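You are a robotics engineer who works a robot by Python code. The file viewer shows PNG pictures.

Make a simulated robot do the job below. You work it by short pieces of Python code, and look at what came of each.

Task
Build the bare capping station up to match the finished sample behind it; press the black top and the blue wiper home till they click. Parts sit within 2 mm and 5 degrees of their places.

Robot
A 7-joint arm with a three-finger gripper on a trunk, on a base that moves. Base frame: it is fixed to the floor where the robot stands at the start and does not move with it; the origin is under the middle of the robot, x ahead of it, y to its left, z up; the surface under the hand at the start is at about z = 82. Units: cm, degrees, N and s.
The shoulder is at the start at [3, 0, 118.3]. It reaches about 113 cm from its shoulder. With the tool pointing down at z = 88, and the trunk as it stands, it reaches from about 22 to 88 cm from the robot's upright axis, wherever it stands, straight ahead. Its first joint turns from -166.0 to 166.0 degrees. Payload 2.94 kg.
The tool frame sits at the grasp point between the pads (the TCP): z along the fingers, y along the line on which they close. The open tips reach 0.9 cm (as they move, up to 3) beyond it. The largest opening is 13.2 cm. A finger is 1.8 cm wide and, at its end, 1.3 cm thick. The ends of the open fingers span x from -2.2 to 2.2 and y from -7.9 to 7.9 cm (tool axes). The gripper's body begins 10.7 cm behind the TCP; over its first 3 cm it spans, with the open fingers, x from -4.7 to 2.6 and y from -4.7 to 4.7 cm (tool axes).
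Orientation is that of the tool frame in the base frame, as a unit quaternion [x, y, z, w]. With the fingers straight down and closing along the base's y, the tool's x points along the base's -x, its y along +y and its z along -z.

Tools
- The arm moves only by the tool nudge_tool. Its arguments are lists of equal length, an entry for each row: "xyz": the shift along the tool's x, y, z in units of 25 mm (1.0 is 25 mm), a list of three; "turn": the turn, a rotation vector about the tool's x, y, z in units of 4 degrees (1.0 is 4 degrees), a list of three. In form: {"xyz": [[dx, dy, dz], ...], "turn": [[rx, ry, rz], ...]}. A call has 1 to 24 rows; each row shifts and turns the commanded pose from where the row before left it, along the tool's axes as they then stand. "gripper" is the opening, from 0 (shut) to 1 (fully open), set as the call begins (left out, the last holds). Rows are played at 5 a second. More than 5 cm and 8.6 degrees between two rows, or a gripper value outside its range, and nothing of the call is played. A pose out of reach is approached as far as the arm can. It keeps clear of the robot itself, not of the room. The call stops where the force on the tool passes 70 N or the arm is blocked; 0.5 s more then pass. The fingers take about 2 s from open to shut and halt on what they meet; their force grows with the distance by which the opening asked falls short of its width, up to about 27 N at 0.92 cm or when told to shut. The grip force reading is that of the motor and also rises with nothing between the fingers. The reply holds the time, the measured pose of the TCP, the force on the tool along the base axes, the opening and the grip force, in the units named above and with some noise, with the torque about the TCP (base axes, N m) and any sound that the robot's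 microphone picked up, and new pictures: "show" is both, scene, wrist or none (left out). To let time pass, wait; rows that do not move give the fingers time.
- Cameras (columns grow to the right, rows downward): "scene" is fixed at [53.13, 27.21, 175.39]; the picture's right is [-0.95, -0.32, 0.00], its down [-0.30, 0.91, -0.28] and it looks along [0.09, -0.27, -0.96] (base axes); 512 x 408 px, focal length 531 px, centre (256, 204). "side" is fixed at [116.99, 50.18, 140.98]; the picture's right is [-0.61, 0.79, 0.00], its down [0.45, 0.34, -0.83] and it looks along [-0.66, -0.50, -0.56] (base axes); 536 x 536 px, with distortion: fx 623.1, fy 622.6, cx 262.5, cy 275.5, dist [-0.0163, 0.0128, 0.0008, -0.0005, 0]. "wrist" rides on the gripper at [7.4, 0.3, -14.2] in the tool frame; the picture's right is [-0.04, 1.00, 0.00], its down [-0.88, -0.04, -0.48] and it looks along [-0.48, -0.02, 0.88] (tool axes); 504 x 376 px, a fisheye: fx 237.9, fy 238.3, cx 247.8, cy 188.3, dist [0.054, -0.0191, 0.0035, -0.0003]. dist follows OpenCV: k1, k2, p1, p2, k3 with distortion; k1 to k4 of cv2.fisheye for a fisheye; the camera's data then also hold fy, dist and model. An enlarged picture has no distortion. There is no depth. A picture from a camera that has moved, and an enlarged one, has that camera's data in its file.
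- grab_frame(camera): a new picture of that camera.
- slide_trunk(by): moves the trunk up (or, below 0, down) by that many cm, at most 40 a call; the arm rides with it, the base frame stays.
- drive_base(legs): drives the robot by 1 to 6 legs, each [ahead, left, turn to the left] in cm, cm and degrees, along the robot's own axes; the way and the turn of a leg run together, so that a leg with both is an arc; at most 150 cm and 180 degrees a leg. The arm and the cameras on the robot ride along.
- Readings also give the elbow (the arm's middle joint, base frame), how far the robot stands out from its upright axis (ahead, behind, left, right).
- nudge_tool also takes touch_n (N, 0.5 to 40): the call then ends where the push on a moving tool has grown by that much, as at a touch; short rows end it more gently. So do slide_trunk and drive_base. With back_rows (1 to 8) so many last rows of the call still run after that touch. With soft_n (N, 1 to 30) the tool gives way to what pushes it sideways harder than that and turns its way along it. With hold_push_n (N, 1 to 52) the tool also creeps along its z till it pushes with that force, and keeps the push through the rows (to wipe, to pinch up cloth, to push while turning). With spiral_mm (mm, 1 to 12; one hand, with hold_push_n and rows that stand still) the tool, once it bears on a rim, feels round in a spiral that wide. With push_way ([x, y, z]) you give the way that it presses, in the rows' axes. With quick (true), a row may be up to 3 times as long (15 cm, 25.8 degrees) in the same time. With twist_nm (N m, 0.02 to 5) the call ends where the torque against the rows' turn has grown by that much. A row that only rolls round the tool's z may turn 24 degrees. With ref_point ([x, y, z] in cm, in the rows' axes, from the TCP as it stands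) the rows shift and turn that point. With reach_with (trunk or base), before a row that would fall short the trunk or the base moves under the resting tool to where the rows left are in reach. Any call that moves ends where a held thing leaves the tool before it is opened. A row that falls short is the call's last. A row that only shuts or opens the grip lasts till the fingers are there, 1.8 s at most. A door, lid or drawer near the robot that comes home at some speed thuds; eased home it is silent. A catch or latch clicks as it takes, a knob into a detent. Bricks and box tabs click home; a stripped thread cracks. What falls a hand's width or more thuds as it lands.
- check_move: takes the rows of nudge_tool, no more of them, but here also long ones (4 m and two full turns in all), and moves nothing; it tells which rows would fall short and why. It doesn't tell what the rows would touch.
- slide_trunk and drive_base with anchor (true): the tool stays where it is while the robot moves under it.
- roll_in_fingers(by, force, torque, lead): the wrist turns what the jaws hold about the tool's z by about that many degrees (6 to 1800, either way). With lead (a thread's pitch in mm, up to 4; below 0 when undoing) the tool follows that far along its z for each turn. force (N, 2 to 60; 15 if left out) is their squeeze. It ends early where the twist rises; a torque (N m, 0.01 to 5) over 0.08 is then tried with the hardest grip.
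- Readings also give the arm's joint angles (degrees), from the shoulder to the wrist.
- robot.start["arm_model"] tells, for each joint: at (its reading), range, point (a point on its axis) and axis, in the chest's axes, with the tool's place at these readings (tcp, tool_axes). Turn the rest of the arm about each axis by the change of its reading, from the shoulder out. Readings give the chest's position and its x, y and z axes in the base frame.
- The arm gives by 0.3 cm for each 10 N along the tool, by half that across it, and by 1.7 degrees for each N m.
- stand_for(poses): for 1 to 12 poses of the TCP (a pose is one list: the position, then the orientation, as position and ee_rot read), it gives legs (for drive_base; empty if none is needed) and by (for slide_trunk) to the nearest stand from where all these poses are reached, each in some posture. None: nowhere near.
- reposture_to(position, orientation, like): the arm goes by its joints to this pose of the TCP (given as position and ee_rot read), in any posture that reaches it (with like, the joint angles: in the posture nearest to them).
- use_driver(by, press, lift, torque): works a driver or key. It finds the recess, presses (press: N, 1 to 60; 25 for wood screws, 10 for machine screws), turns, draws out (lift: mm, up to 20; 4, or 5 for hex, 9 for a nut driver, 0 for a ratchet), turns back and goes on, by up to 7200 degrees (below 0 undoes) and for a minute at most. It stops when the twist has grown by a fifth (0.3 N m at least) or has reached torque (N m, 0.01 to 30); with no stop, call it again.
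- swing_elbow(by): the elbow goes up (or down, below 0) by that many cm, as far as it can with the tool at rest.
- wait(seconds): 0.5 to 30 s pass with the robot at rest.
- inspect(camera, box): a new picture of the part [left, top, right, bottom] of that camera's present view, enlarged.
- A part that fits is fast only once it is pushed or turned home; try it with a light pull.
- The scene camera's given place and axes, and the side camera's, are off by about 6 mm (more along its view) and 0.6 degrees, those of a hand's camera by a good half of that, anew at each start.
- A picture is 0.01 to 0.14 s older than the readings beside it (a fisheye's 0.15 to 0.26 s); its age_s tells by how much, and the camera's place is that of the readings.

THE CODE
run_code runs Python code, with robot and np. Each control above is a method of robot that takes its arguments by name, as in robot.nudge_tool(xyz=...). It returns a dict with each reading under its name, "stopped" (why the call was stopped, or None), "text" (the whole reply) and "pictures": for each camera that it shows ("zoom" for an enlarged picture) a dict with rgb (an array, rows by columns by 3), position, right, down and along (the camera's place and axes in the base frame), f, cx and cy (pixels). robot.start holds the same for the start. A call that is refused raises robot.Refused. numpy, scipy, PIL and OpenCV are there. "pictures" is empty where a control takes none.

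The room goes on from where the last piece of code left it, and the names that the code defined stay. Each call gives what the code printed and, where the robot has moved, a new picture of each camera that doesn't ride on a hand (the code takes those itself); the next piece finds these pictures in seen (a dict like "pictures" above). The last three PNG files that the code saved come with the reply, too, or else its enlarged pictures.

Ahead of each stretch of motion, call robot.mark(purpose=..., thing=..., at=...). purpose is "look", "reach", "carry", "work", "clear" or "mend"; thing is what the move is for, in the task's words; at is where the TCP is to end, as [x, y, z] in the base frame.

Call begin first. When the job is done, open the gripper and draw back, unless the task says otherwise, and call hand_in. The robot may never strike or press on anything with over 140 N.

Request:
begin()

```text
The code runs in /workdir/runs/start0.
clock: 0.0
position: [54.03, -4.77, 117.79]
ee_rot: [0.0, 1.0, -0.001, -0.001]
ft_force: [-0.4, 0.3, 0.4]
moment: [0.0, 0.0, 0.0]
finger_gap: 13.21
gripper_force: 0.0
joint angles: [5.5, 1.6, 18.3, 97.6, 0.0, 62.3, -5.5]
elbow: [15.07, -1.25, 160.57]
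trunk travel left (down, up): [-24.7, 29.3]
robot x, y, heading: [-0.17, 0.04, -0.1]
stands out: [59.1, 27.0, 27.3, 27.0]
chest position: [0.39, 0.06, 118.15]
chest axes: [[1.0, 0.0, -0.0038], [0.0, 1.0, -0.0006], [0.0038, 0.0006, 1.0]]
at 0 s; pictures: scene, side
```

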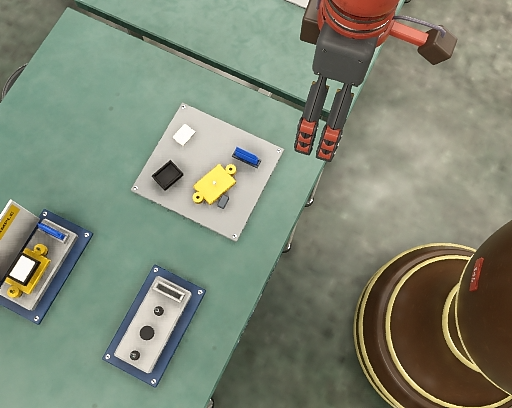

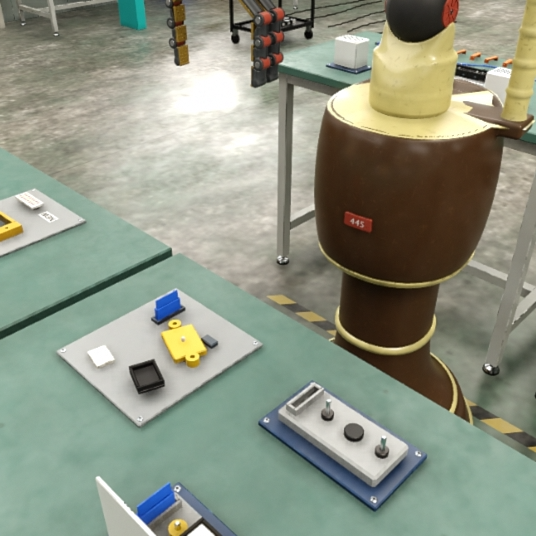

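```python
from PIL import Image
import json
print(robot.start.keys())
print(robot.start['text'])
print(robot.start['arm_model'])
def save(p,name):
    Image.fromarray(p['rgb']).save(name)
r1=robot.inspect(camera='scene',box=[130,100,290,245]); z1=r1['pictures']['zoom']; save(z1,'z1.png')
r2=robot.inspect(camera='scene',box=[90,255,220,395]); z2=r2['pictures']['zoom']; save(z2,'z2.png')
r3=robot.inspect(camera='scene',box=[0,195,110,330]); z3=r3['pictures']['zoom']; save(z3,'z3.png')
print({k:(v if k!='rgb' else v.shape) for k,v in z1.items()})
print(r1['text'])
```

```text
dict_keys(['stopped', 'text', 'clock', 'position', 'ee_rot', 'ft_force', 'moment', 'finger_gap', 'gripper_force', 'joint angles', 'elbow', 'trunk travel left (down, up)', 'robot x, y, heading', 'stands out', 'chest position', 'chest axes', 'pictures', 'arm_model'])
clock: 0.0
position: [54.03, -4.77, 117.79]
ee_rot: [0.0, 1.0, -0.001, -0.001]
ft_force: [-0.4, 0.3, 0.4]
moment: [0.0, 0.0, 0.0]
finger_gap: 13.21
gripper_force: 0.0
joint angles: [5.5, 1.6, 18.3, 97.6, 0.0, 62.3, -5.5]
elbow: [15.07, -1.25, 160.57]
trunk travel left (down, up): [-24.7, 29.3]
robot x, y, heading: [-0.17, 0.04, -0.1]
stands out: [59.1, 27.0, 27.3, 27.0]
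chest position: [0.39, 0.06, 118.15]
chest axes: [[1.0, 0.0, -0.0038], [0.0, 1.0, -0.0006], [0.0038, 0.0006, 1.0]]
{'at': [5.51, 1.65, 18.3, 97.57, 0.01, 62.32, -5.51], 'range': [[-164.0, 164.0], [-84.0, 118.0], [-26.0, 95.0], [2.0, 147.0], [-164.0, 164.0], [-115.0, 115.0], [-172.0, 172.0]], 'point': [[2.62, -0.06, -17.68], [2.55, -0.08, 0.12], [3.11, -0.15, 22.47], [14.52, -1.27, 42.11], [28.1, -2.58, 39.75], [52.93, -4.96, 26.87], [52.97, -4.96, 19.87]], 'axis': [[0.0038, 0.0006, -1.0], [0.096, 0.9954, 0.001], [0.096, 0.9954, 0.001], [0.096, 0.9954, 0.001], [0.8845, -0.0848, -0.4588], [0.0961, 0.9954, 0.0012], [0.0066, 0.0006, -1.0]], 'slides': [False, False, False, False, False, False, False], 'tcp': [53.1, -4.94, 0.07], 'tool_axes': [[-1.0, 0.0, -0.0066], [0.0, 1.0, 0.0006], [0.0066, 0.0006, -1.0]]}
{'position': array([ 53.13,  27.21, 175.39]), 'right': array([-0.9486, -0.3165,  0.    ]), 'down': array([-0.3037,  0.9104, -0.2809]), 'along': array([ 0.0889, -0.2664, -0.9597]), 'f': 1494.2, 'cx': 385.4, 'cy': 292.6, 'age_s': 0.073, 'rgb': (408, 512, 3)}
2.81 times; it has an f, cx and cy of its own
at 0 s; pictures: z1.png, z2.png, z3.png
```

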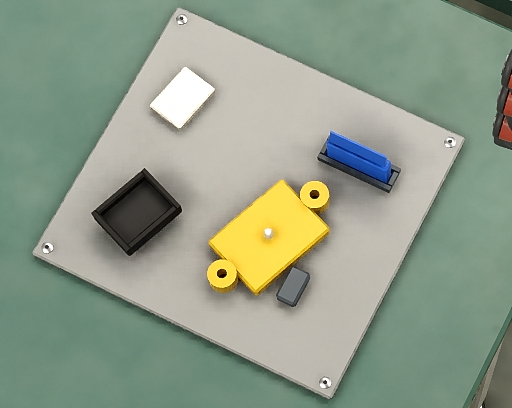

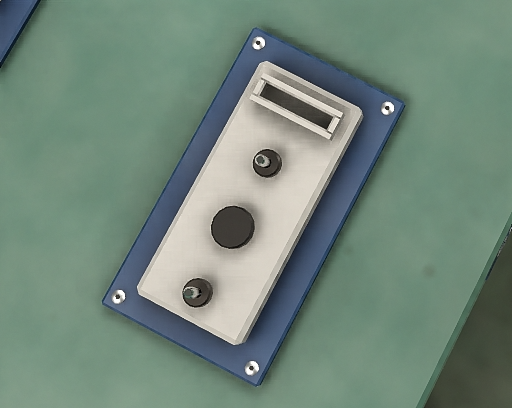

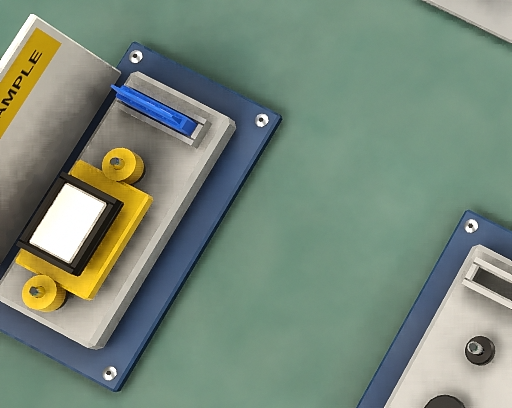

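```python
def insp(cam,box,name):
    r=robot.inspect(camera=cam,box=box); z=r['pictures']['zoom']; save(z,name); return z
s1=insp('side',[130,280,230,380],'s1.png')
s2=insp('side',[260,365,420,515],'s2.png')
s3=insp('side',[120,450,230,536],'s3.png')
```

```text
at 0 s; pictures: s1.png, s2.png, s3.png
```

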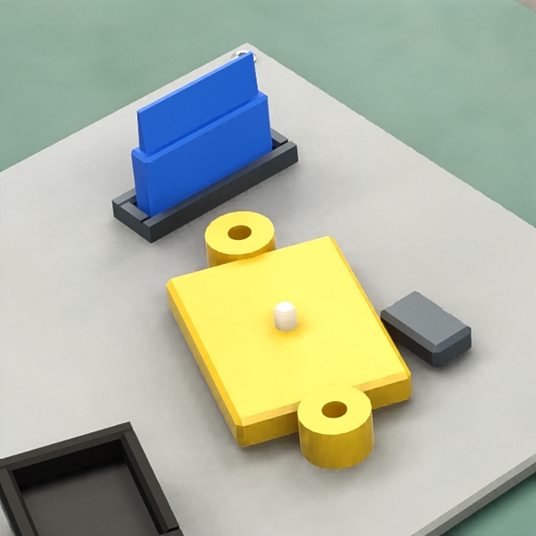

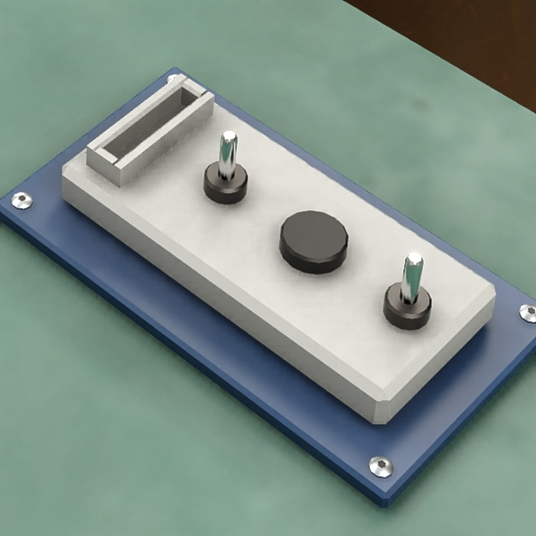

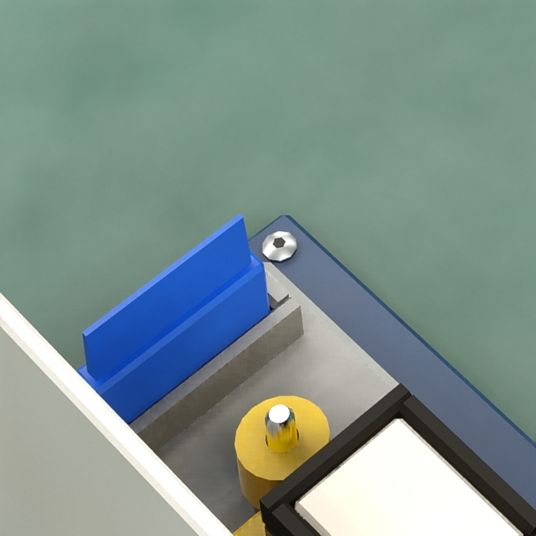

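```python
s4=insp('side',[80,325,175,405],'s4.png')
z4=insp('scene',[0,228,70,308],'z4.png')
w0=robot.grab_frame(camera='wrist')['pictures']['wrist']; save(w0,'w0.png')
print({k:(v if k!='rgb' else v.shape) for k,v in w0.items()})
```

```text
{'position': array([ 46.62,  -4.58, 132.12]), 'right': array([ 0.0436,  0.9991, -0.0014]), 'down': array([ 0.8802, -0.0377,  0.4732]), 'along': array([ 0.4727, -0.0219, -0.881 ]), 'f': 237.9, 'cx': 247.8, 'cy': 188.3, 'fy': 238.3, 'dist': array([ 0.054 , -0.0191,  0.0035, -0.0003]), 'model': 'fisheye', 'age_s': 0.248, 'rgb': (376, 504, 3)}
at 0 s; pictures: s4.png, z4.png, w0.png
```

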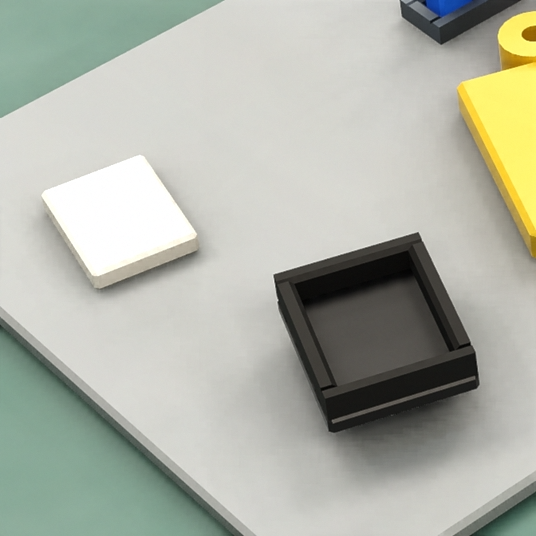

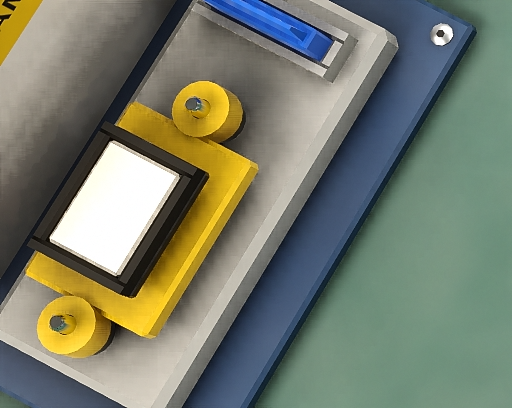

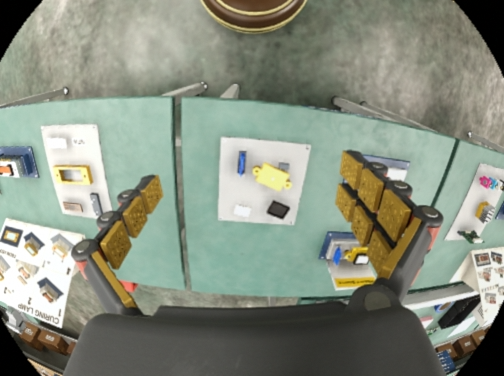

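```python
w1=insp('wrist',[210,130,320,230],'w1.png')
w2=insp('wrist',[310,220,390,295],'w2.png')
print({k:(v if k!='rgb' else v.shape) for k,v in w1.items()})
z5=insp('scene',[185,140,270,215],'z5.png')
```

```text
{'position': array([ 46.62,  -4.58, 132.12]), 'right': array([ 0.0436,  0.9991, -0.0014]), 'down': array([ 0.8802, -0.0377,  0.4732]), 'along': array([ 0.4727, -0.0219, -0.881 ]), 'f': 1049.1, 'cx': 170.8, 'cy': 291.0, 'age_s': 0.248, 'rgb': (504, 504, 3)}
at 0 s; pictures: w1.png, w2.png, z5.png
```

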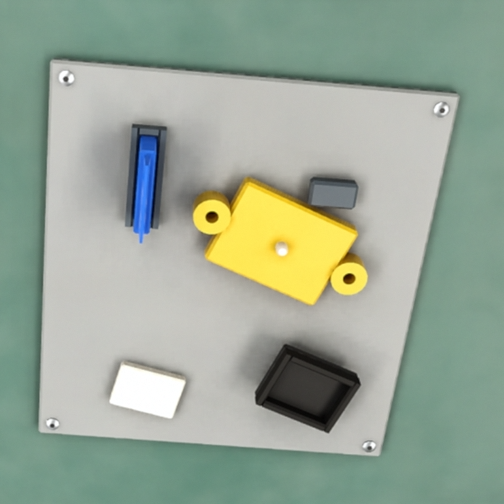

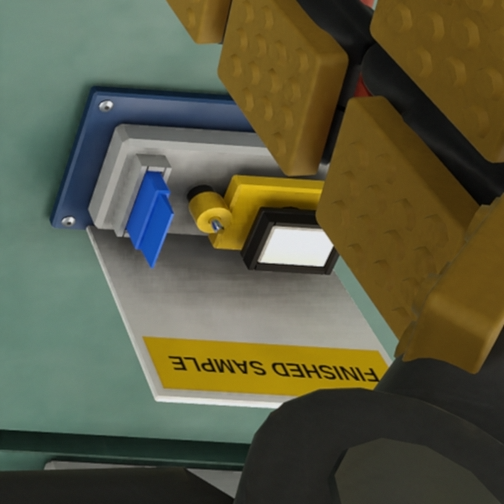

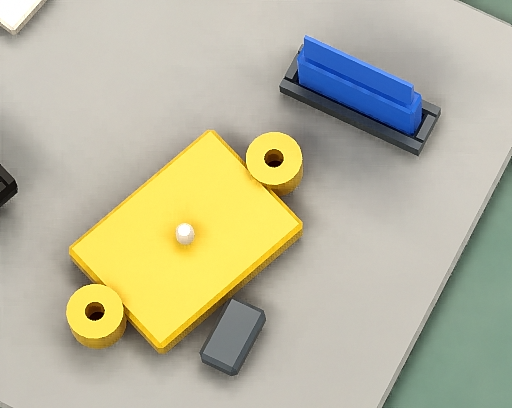

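```python
import cv2
from scipy.spatial.transform import Rotation as Rot
from scipy.optimize import least_squares
np.set_printoptions(precision=3,suppress=True,linewidth=150)
def ray(p,u,v):
    d=p['along']+p['right']*(u-p['cx'])/p['f']+p['down']*(v-p['cy'])/p.get('fy',p['f'])
    return np.array(p['position'],float),d/np.linalg.norm(d)
def tri(obs):
    A=np.zeros((3,3));b=np.zeros(3);rs=[]
    for p,u,v in obs:
        o,d=ray(p,u,v);M=np.eye(3)-np.outer(d,d);A+=M;b+=M@o;rs.append((o,M))
    X=np.linalg.solve(A,b)
    return X,np.array([np.linalg.norm(M@(X-o)) for o,M in rs])
def onz(p,u,v,z):
    o,d=ray(p,u,v);return o+d*(z-o[2])/d[2]
P={
'tray_s_far_right':[(z1,181,19),(w1,52,423)],
'tray_s_near_right':[(z1,450,142),(w1,66,77)],
'tray_s_near_left':[(z1,325,383),(w1,441,108)],
'tray_s_far_left':[(z1,47,247),(w1,369,446)],
'holeR':[(z5,274,158),(w1,211,215),(s1,239,232)],
'holeL':[(z5,94,311),(w1,349,278),(s1,334,409)],
'stud':[(z5,184,231),(w1,281,249),(s1,285,306)],
'wipe_top_far':[(z5,305,37),(s1,139,111),(w1,141,242)],
'wipe_top_near':[(z5,413,84),(s1,252,53),(w1,148,158)],
'postR':[(z2,261,159),(s2,229,134)],
'postL':[(z2,190,292),(s2,414,257)],
'disc':[(z2,232,227),(s2,313,235)],
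'st_s_farR':[(z2,258,42),(s2,22,200)],
'st_s_farL':[(z2,118,296),(s2,381,466)],
'st_s_nearL':[(z2,252,368),(s2,530,312)],
'pad1':[(z1,185,67),(s4,42,194),(w1,110,402)],
'pad2':[(z1,215,88),(s4,142,155),(w1,122,363)],
'pad3':[(z1,179,127),(s4,198,235),(w1,185,378)],
'pad4':[(z1,150,104),(s4,96,277),(w1,173,418)],
'blk1':[(z1,142,168),(s4,418,234),(w1,286,345)],
'blk2':[(z1,91,212),(s4,275,276),(w1,255,403)],
'blk3':[(z1,128,254),(s4,325,398),(w1,330,432)],
'blk4':[(z1,180,207),(s4,475,353),(w1,361,375)],
}
for k,o in P.items(): print(k,*tri(o))
```

```text
tray_s_far_right [ 81.278 -12.809  82.653] [0.231 0.231]
tray_s_near_right [ 61.213 -10.27   81.968] [0.265 0.265]
tray_s_near_left [63.706  8.112 81.824] [0.163 0.163]
tray_s_far_left [83.814  5.369 82.53 ] [0.159 0.159]
holeR [68.156 -3.379 83.99 ] [0.343 0.203 0.157]
holeL [71.988  3.65  84.075] [0.306 0.204 0.132]
stud [70.037  0.127 84.376] [0.343 0.224 0.15 ]
wipe_top_far [68.208 -6.837 86.602] [0.336 0.135 0.208]
wipe_top_near [64.183 -6.387 86.431] [0.255 0.203 0.106]
postR [70.921 24.774 88.019] [0.191 0.191]
postL [71.956 32.602 88.074] [0.206 0.206]
disc [71.49  28.717 86.061] [0.218 0.218]
st_s_farR [74.497 18.359 83.566] [0.139 0.139]
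st_s_farL [76.658 34.423 83.8  ] [0.154 0.154]
st_s_nearL [68.027 35.541 83.777] [0.25 0.25]
pad1 [79.561 -9.322 83.319] [0.262 0.055 0.209]
pad2 [77.076 -8.503 83.31 ] [0.229 0.06  0.175]
pad3 [78.276 -5.091 83.316] [0.204 0.071 0.157]
pad4 [80.769 -5.912 83.387] [0.146 0.004 0.149]
blk1 [76.925  0.101 85.17 ] [2.14  0.889 1.418]
blk2 [80.145  0.354 84.855] [2.752 1.223 2.017]
blk3 [80.089  3.149 84.25 ] [2.416 1.146 1.34 ]
blk4 [76.811  2.806 84.615] [2.221 1.208 1.505]
at 0 s; pictures: none, as the robot has not moved
```

```python
from PIL import ImageDraw
def proj(p,X):
    X=np.atleast_2d(X)-np.array(p['position'])
    z=X@p['along']
    return np.c_[p['cx']+p['f']*(X@p['right'])/z, p['cy']+p.get('fy',p['f'])*(X@p['down'])/z]
full={c:robot.start['pictures'][c] for c in robot.start['pictures']}
print(full.keys())
def projfull(p,X):
    X=np.atleast_2d(X)-np.array(p['position'])
    Xc=np.c_[X@p['right'],X@p['down'],X@p['along']]
    K=np.array([[p['f'],0,p['cx']],[0,p.get('fy',p['f']),p['cy']],[0,0,1]],float)
    if p.get('model')=='fisheye':
        return cv2.fisheye.projectPoints(Xc[None].astype(float),np.zeros(3),np.zeros(3),K,np.array(p['dist'],float))[0].reshape(-1,2)
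    d=np.array(p.get('dist',np.zeros(5)),float)
    return cv2.projectPoints(Xc.astype(float),np.zeros(3),np.zeros(3),K,d)[0].reshape(-1,2)
Z={}
def zoom_at(cam,X,name,k=6,show=True):
    p=full[cam] if cam!='wrist' else robot.grab_frame(camera='wrist')['pictures']['wrist']
    H,W=p['rgb'].shape[:2]
    u,v=projfull(p,X)[0]
    w=W/k;h=(H/k if cam=='scene' else W/k)
    l=int(round(np.clip(u-w/2,0,W-w)));t=int(round(np.clip(v-h/2,0,H-h)))
    r=robot.inspect(camera=cam,box=[l,t,min(W,int(round(l+w))),min(H,int(round(t+h)))])
    z=r['pictures']['zoom'];z['cam']=cam
    Z[name]=z
    if show: up(name)
    return z
def up(name,s=2,gamma=1.0,box=None,out=None):
    im=Z[name]['rgb']
    if gamma!=1: im=(255*(im/255.)**gamma).astype(np.uint8)
    if box is not None: im=im[box[1]:box[3],box[0]:box[2]]
    im=cv2.resize(im,None,fx=s,fy=s,interpolation=cv2.INTER_CUBIC)
    Image.fromarray(im).save((out or name)+'.png')
zoom_at('scene',[70.6,22,85.5],'sc_stR')
zoom_at('scene',[72,31.5,85.5],'sc_stL')
zoom_at('side',[70.6,22,86],'sd_stR')
print({k:(v if k!='rgb' else v.shape) for k,v in Z['sd_stR'].items()})
```

```text
dict_keys(['scene', 'wrist', 'side'])
{'position': array([116.99,  50.18, 140.98]), 'right': array([-0.609,  0.793,  0.   ]), 'down': array([ 0.445,  0.342, -0.828]), 'along': array([-0.656, -0.504, -0.561]), 'f': 3741.1, 'cx': -20.6, 'cy': -483.7, 'age_s': 0.078, 'rgb': (536, 536, 3), 'cam': 'side'}
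at 0 s; pictures: sc_stR.png, sc_stL.png, sd_stR.png
```

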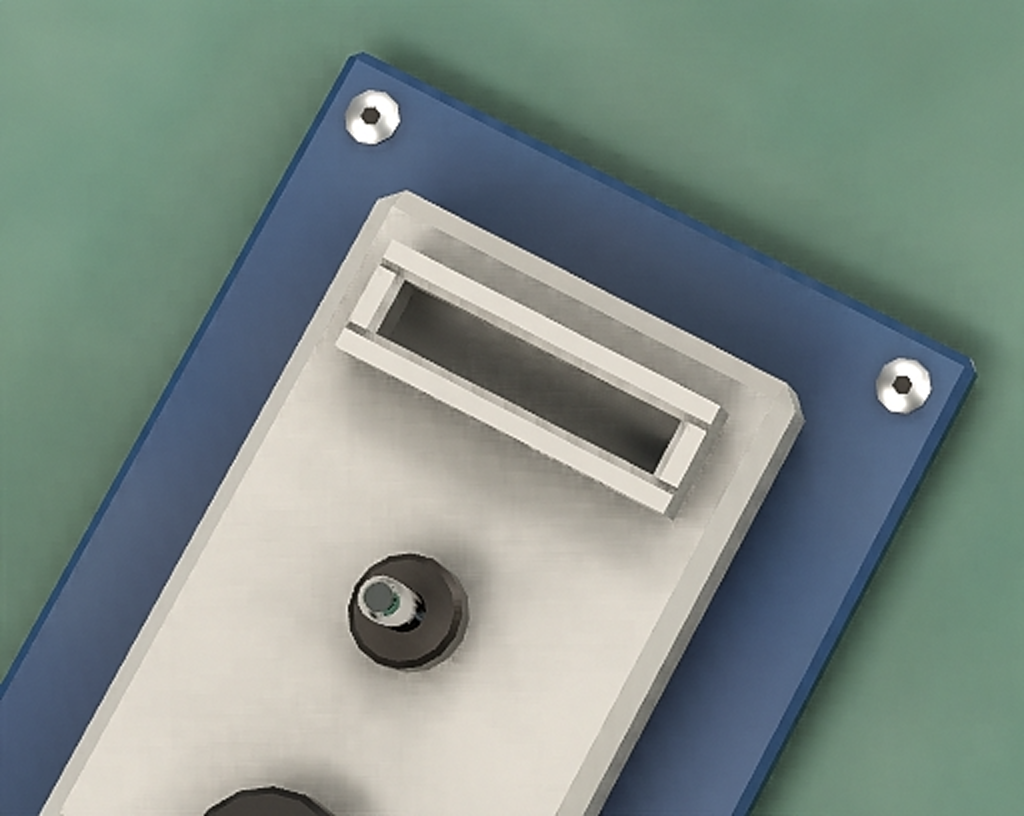

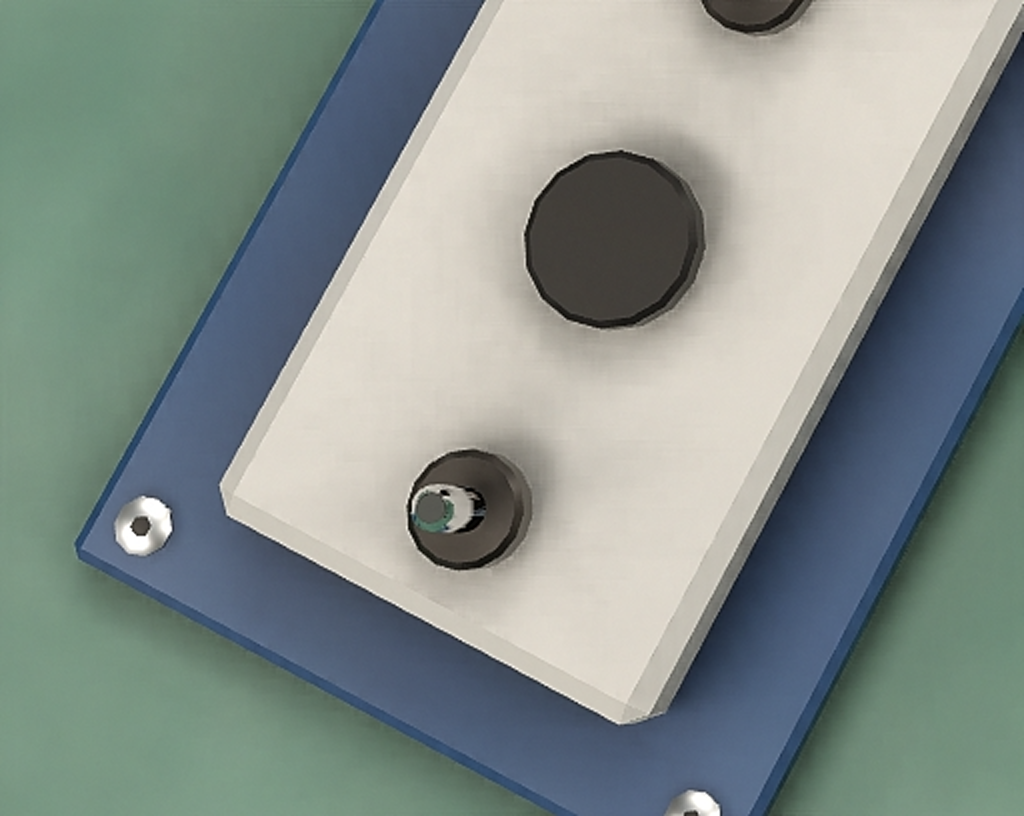

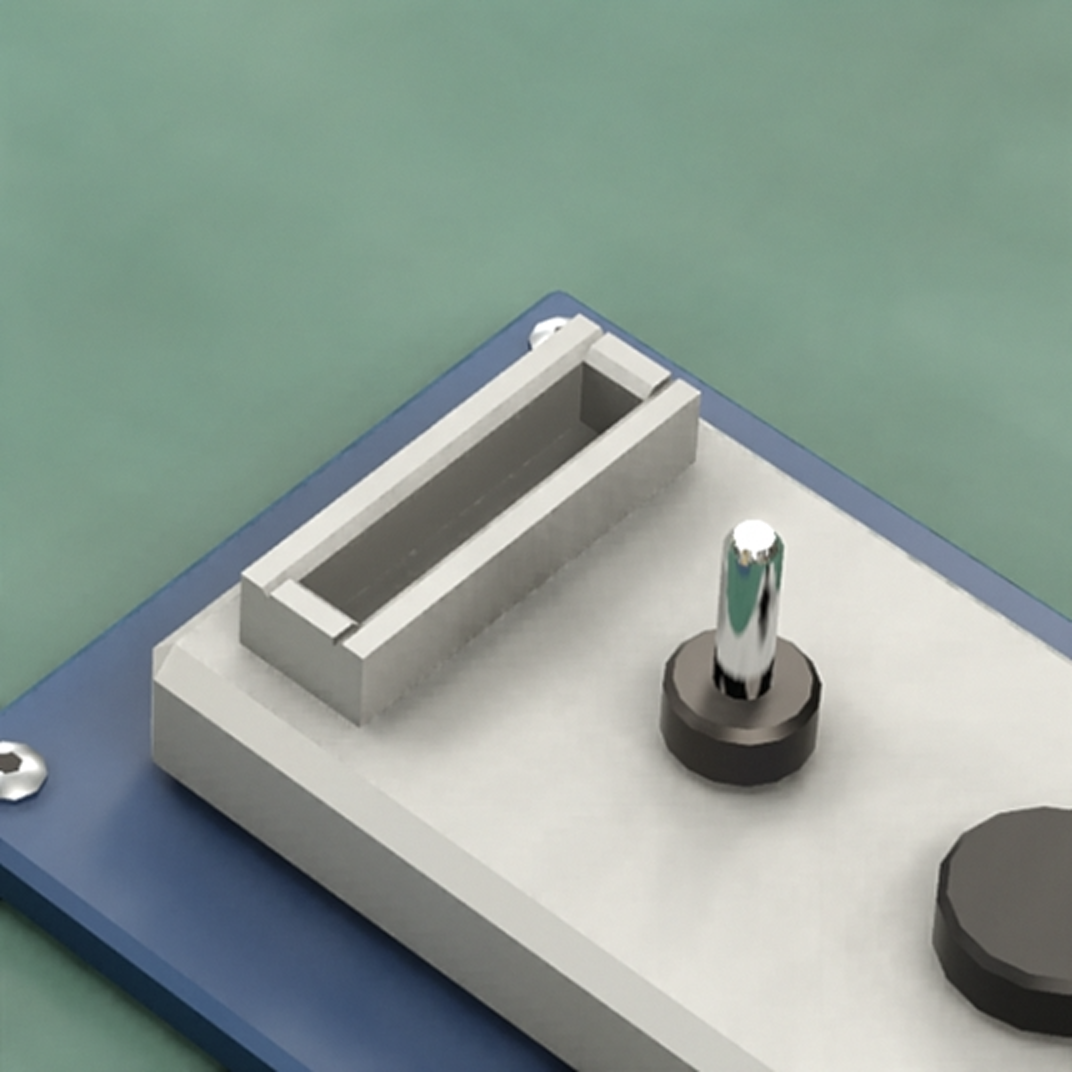

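```python
zoom_at('side',[72,31,86],'sd_stL')
z=robot.inspect(camera='scene',box=[15,200,100,268])['pictures']['zoom'];z['cam']='scene';Z['sc_smR']=z;up('sc_smR')
z=robot.inspect(camera='scene',box=[0,238,85,306])['pictures']['zoom'];z['cam']='scene';Z['sc_smC']=z;up('sc_smC',gamma=0.7)
```

```text
at 0 s; pictures: sd_stL.png, sc_smR.png, sc_smC.png
```

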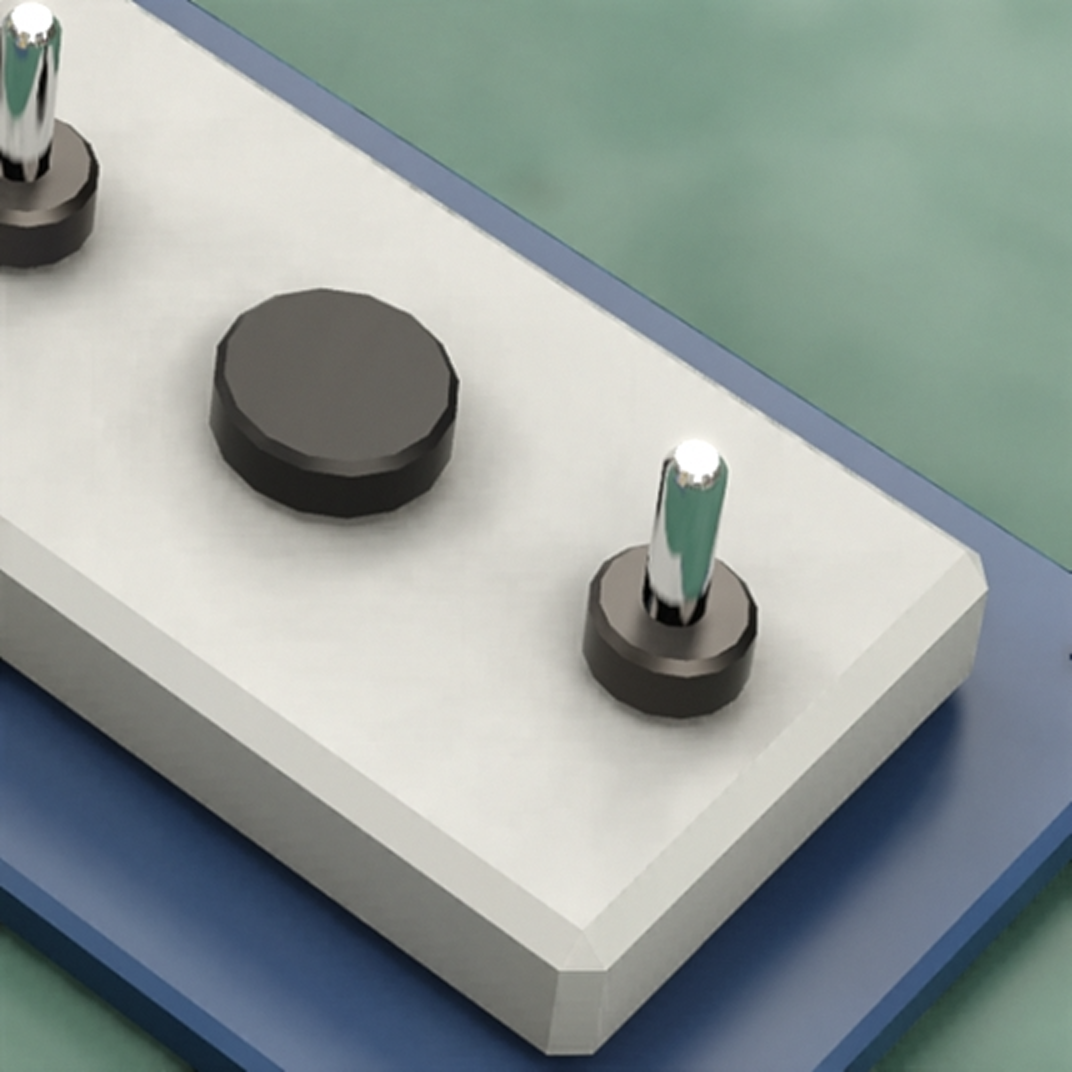

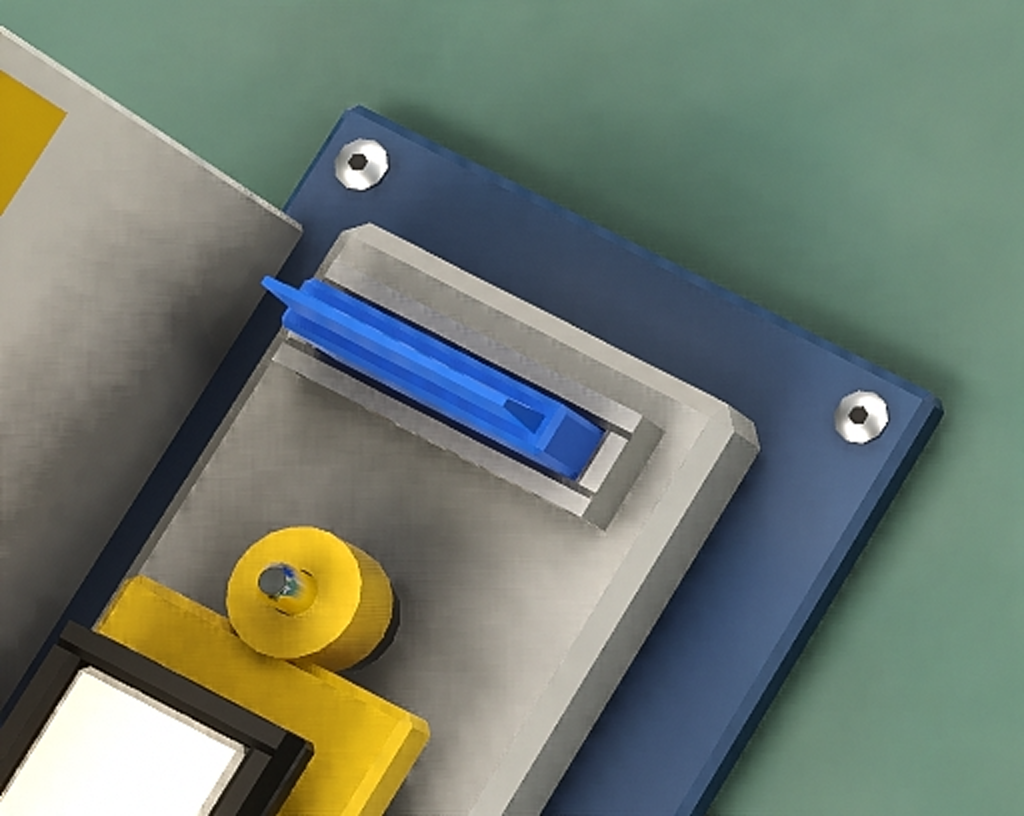

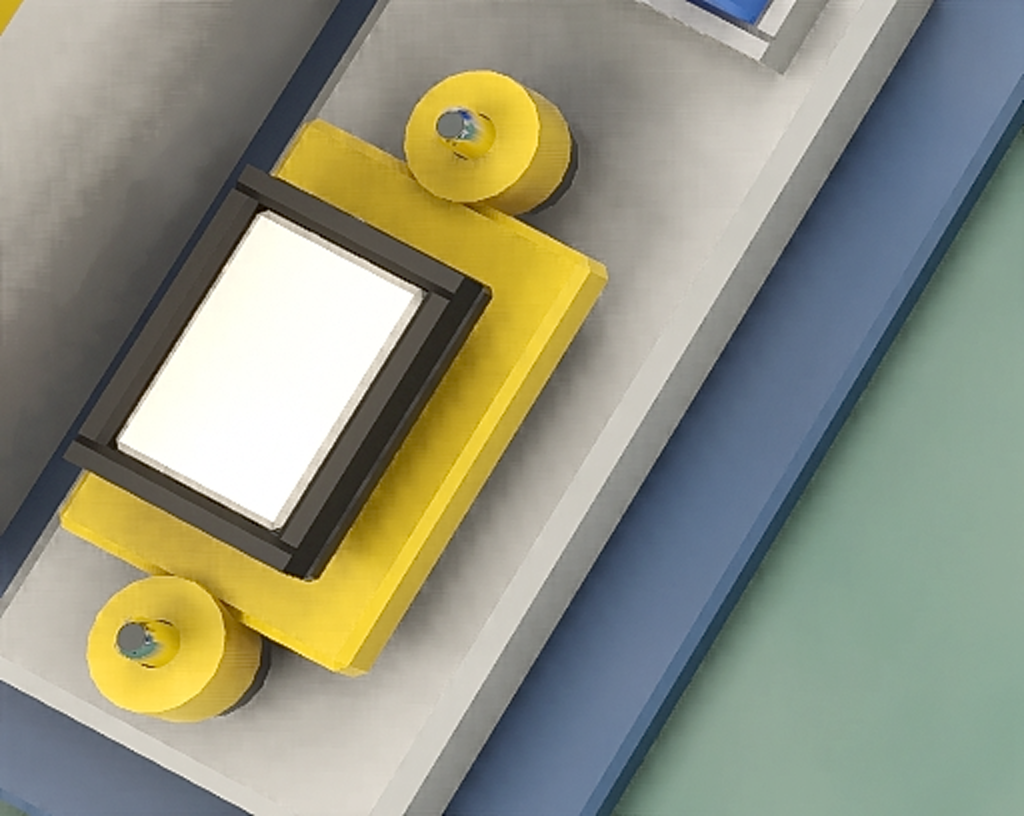

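```python
zoom_at('scene',[68,-1.5,83.5],'sc_car')
zoom_at('side',[69.5,0.3,83.5],'sd_car')
zoom_at('wrist',[67.5,-1.5,83.5],'w0_car')
```

```text
at 0 s; pictures: sc_car.png, sd_car.png, w0_car.png
```

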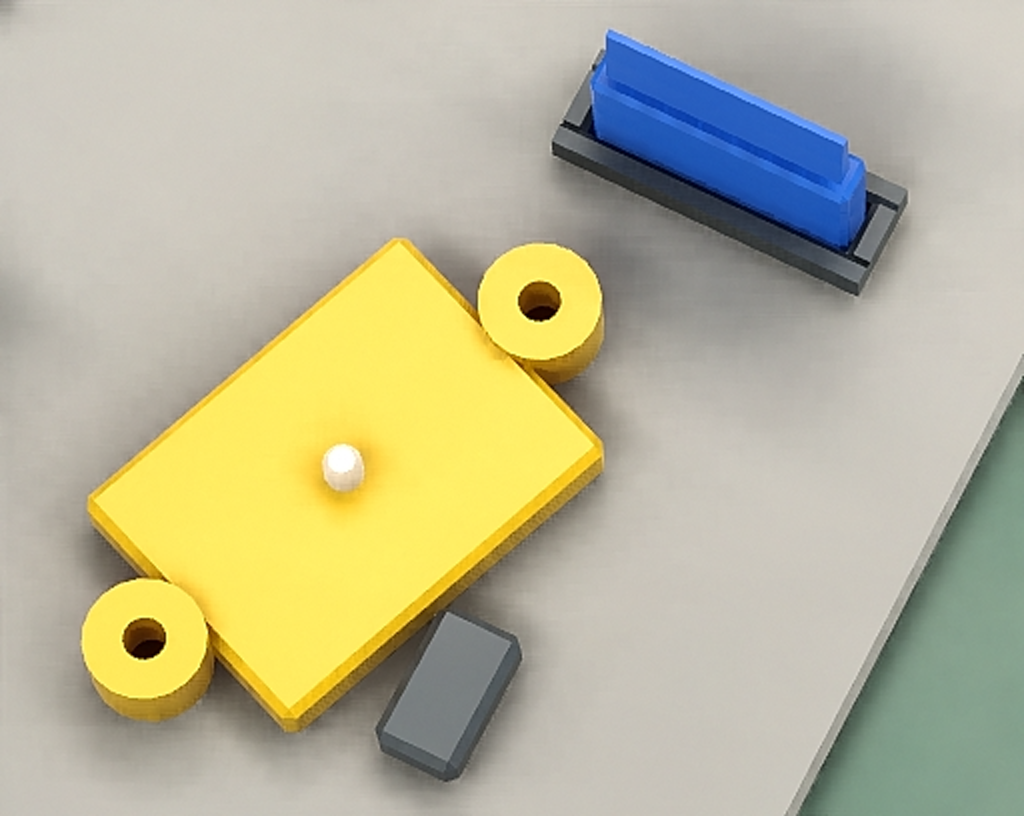

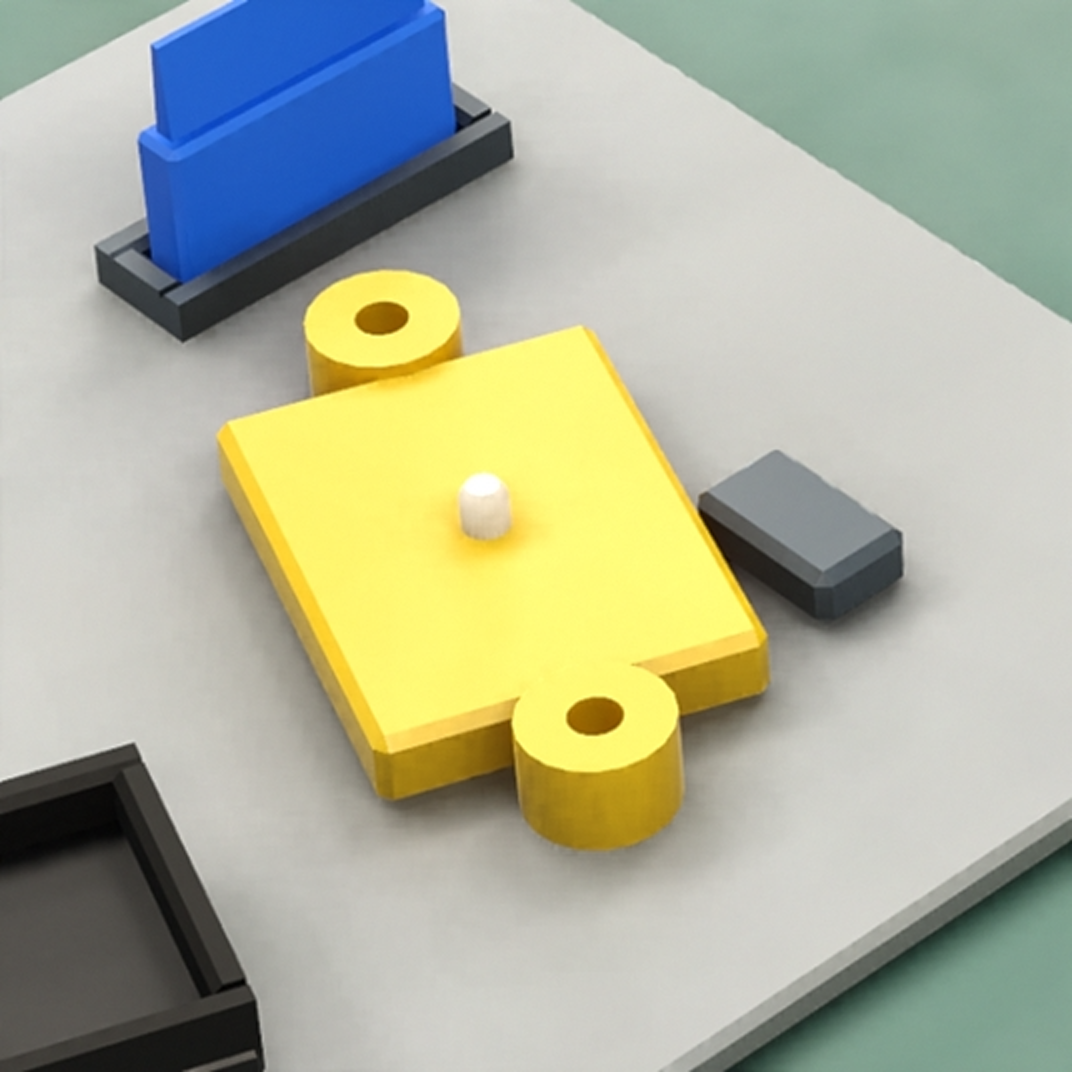

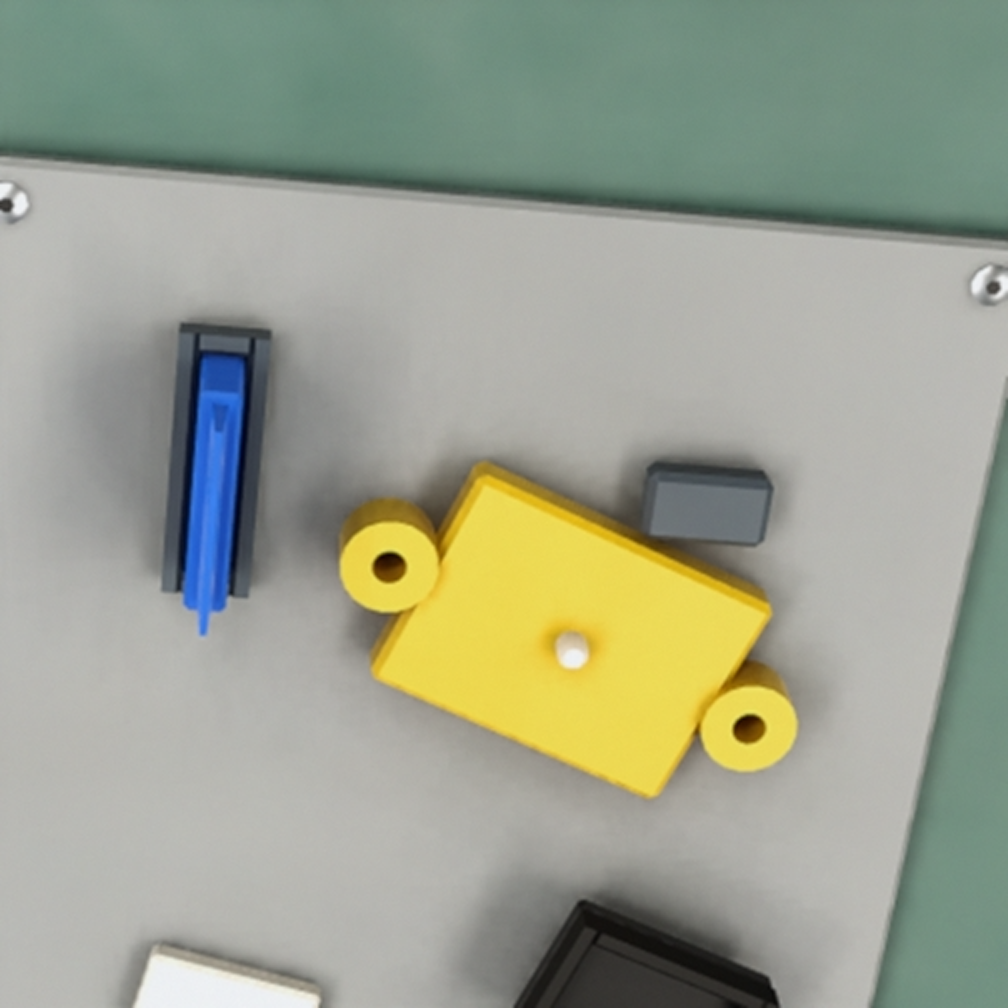

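```python
zoom_at('scene',[79,-2.7,83.5],'sc_blk');up('sc_blk',gamma=0.6)
zoom_at('side',[78.7,-2.3,83.5],'sd_blk');up('sd_blk',gamma=0.6)
zoom_at('wrist',[78.7,-3.5,83.5],'w0_blk');up('w0_blk',gamma=0.6)
```

```text
at 0 s; pictures: sc_blk.png, sd_blk.png, w0_blk.png
```

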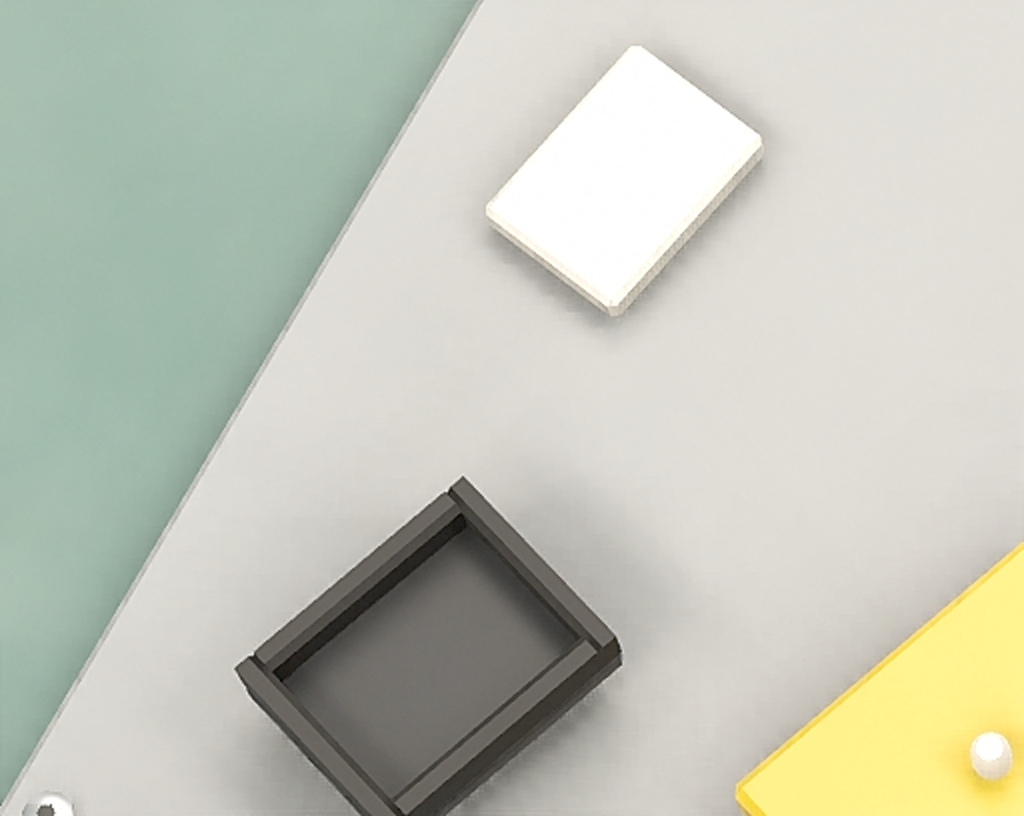

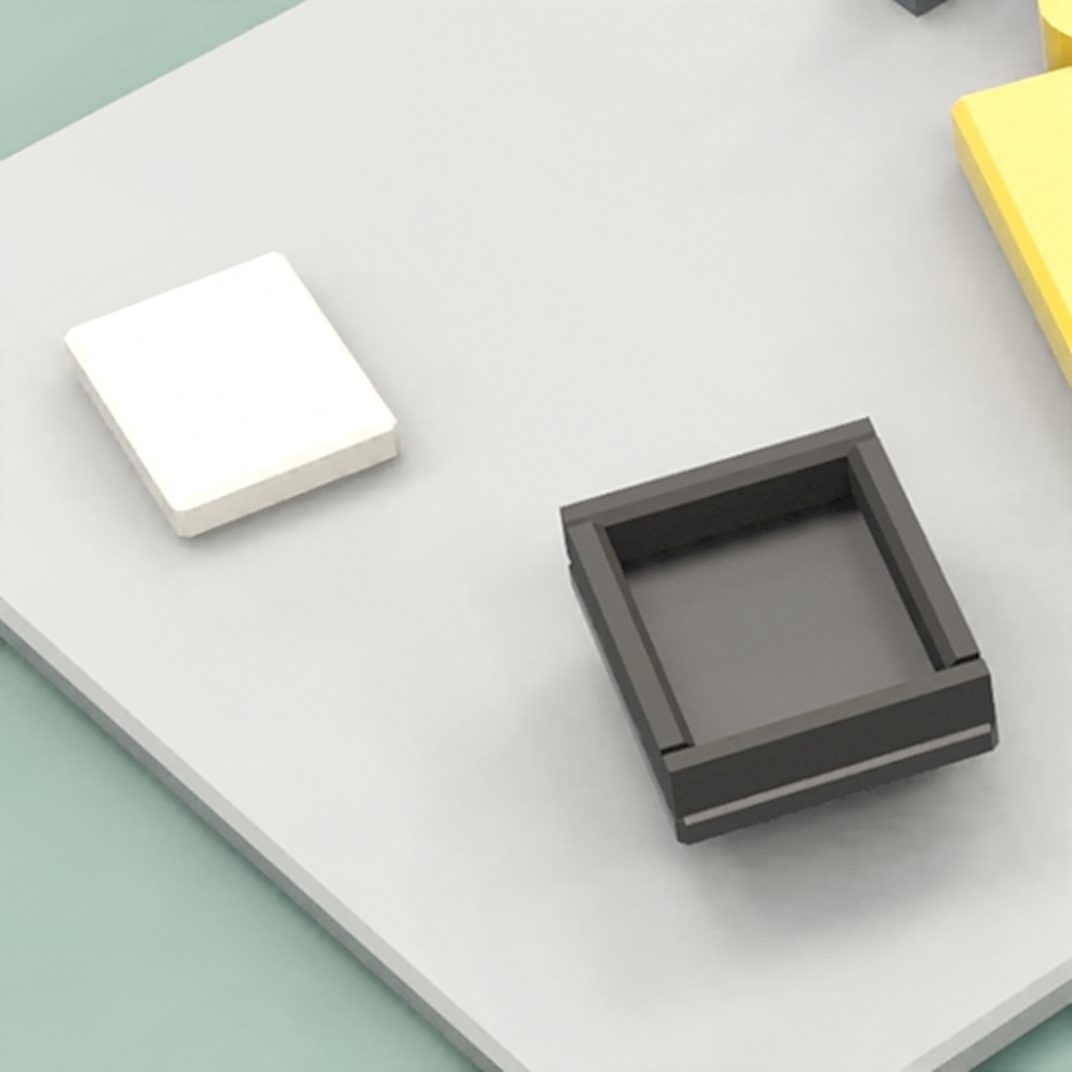

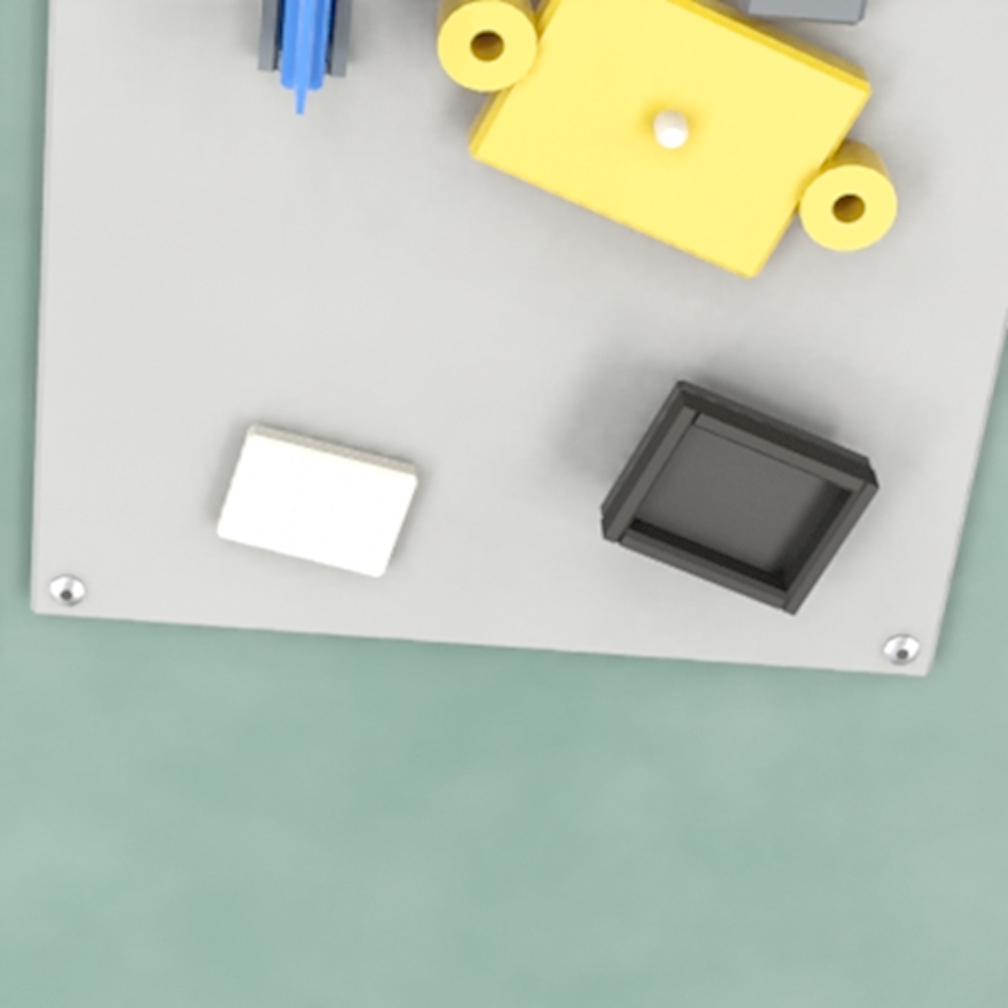

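```python
from scipy import ndimage as ndi
screws={'tFR':[81.278,-12.809,82.653],'tNR':[61.213,-10.27,81.968],'tNL':[63.706,8.112,81.824],'tFL':[83.814,5.369,82.53],
'sFR':[74.497,18.359,83.566],'sFL':[76.658,34.423,83.8],'sNL':[68.027,35.541,83.777]}
screws['sNR']=onz(Z['sc_stR'],451,192,83.6)
screws['mNR']=onz(Z['sc_smR'],429,208,83.6)
screws['mFR']=onz(Z['sc_smR'],179,81,83.6)
screws['mNL']=onz(z3,109,373,83.6)
def find_screw(z,X,rad=60):
    im=z['rgb'].astype(float);g=im.min(2);gm=im.mean(2)
    u,v=proj(z,X)[0]
    dist=np.linalg.norm(np.array(X)-z['position']); s=z['f']/dist # px per cm
    r=0.13*s
    resp=ndi.gaussian_filter(g,r*1.7)-ndi.gaussian_filter(g,r*0.6)
    yy,xx=np.mgrid[:g.shape[0],:g.shape[1]]
    resp[(xx-u)**2+(yy-v)**2>rad**2]=-1e9
    v0,u0=np.unravel_index(resp.argmax(),resp.shape)
    d2=(xx-u0)**2+(yy-v0)**2
    lo=gm[d2<(0.5*r)**2].mean();hi=np.percentile(gm[(d2>(1.3*r)**2)&(d2<(1.9*r)**2)],30)
    th=(lo+hi)/2
    lab,n=ndi.label((gm<th)&(d2<(1.7*r)**2))
    m=lab==lab[v0,u0]
    return xx[m].mean(),yy[m].mean(),m.sum()/s**2
def montage(items,name,half=30,s=3,cols=6):
    tiles=[]
    for z,u,v,lbl in items:
        M=np.array([[s,0,-(u-half)*s],[0,s,-(v-half)*s]],float)
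        t=cv2.warpAffine(z['rgb'],M,(2*half*s,2*half*s),flags=cv2.INTER_CUBIC)
        c=half*s
        cv2.line(t,(c-5,c),(c+5,c),(255,0,0),1);cv2.line(t,(c,c-5),(c,c+5),(255,0,0),1)
        cv2.putText(t,lbl,(2,14),cv2.FONT_HERSHEY_SIMPLEX,0.5,(255,0,255),1)
        tiles.append(t)
    while len(tiles)%cols: tiles.append(np.zeros_like(tiles[0]))
    Image.fromarray(np.vstack([np.hstack(tiles[i:i+cols]) for i in range(0,len(tiles),cols)])).save(name)
OBS={}  # (picname,point)->(u,v)
items=[]
vis={'scene':list(screws),'side':['tFR','tNL','tFL','sFR','sFL','sNL','mNR'],'wrist':['tFR','tNR','tNL','tFL','mNR','mFR']}
pre={'scene':'sc','side':'sd','wrist':'w0'}
for cam in vis:
    for k in vis[cam]:
        nm=pre[cam]+'_'+k
        z=zoom_at(cam,screws[k],nm,show=False)
        u,v,a=find_screw(z,screws[k],rad=60 if cam!='wrist' else 30)
        OBS[(nm,k)]=(u,v);items.append((z,u,v,nm));print(nm,round(u,1),round(v,1),round(a,3))
montage(items,'m.png')
```

```text
sc_tFR 261.8 206.5 0.055
sc_tNR 258.4 211.0 0.049
sc_tNL 261.8 208.4 0.054
sc_tFL 256.5 207.9 0.052
sc_sFR 256.8 207.4 0.054
sc_sFL 255.9 208.5 0.068
sc_sNL 255.1 247.8 0.068
sc_sNR 258.8 203.9 0.059
sc_mNR 254.6 201.1 0.063
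sc_mFR 256.5 200.5 0.064
sc_mNL 215.2 206.1 0.07
sd_tFR 270.4 250.1 0.042
sd_tNL 268.4 217.9 0.036
sd_tFL 277.3 238.8 0.045
sd_sFR 220.1 290.4 0.085
sd_sFL 258.2 309.8 0.054
sd_sNL 248.2 282.5 0.04
sd_mNR 259.9 263.6 0.052
w0_tFR 254.0 252.8 0.042
w0_tNR 255.3 275.0 0.058
w0_tNL 230.9 274.5 0.057
w0_tFL 238.1 247.8 0.042
w0_mNR 217.0 229.5 0.019
w0_mFR 243.8 224.4 0.05
at 0 s; pictures: m.png
```

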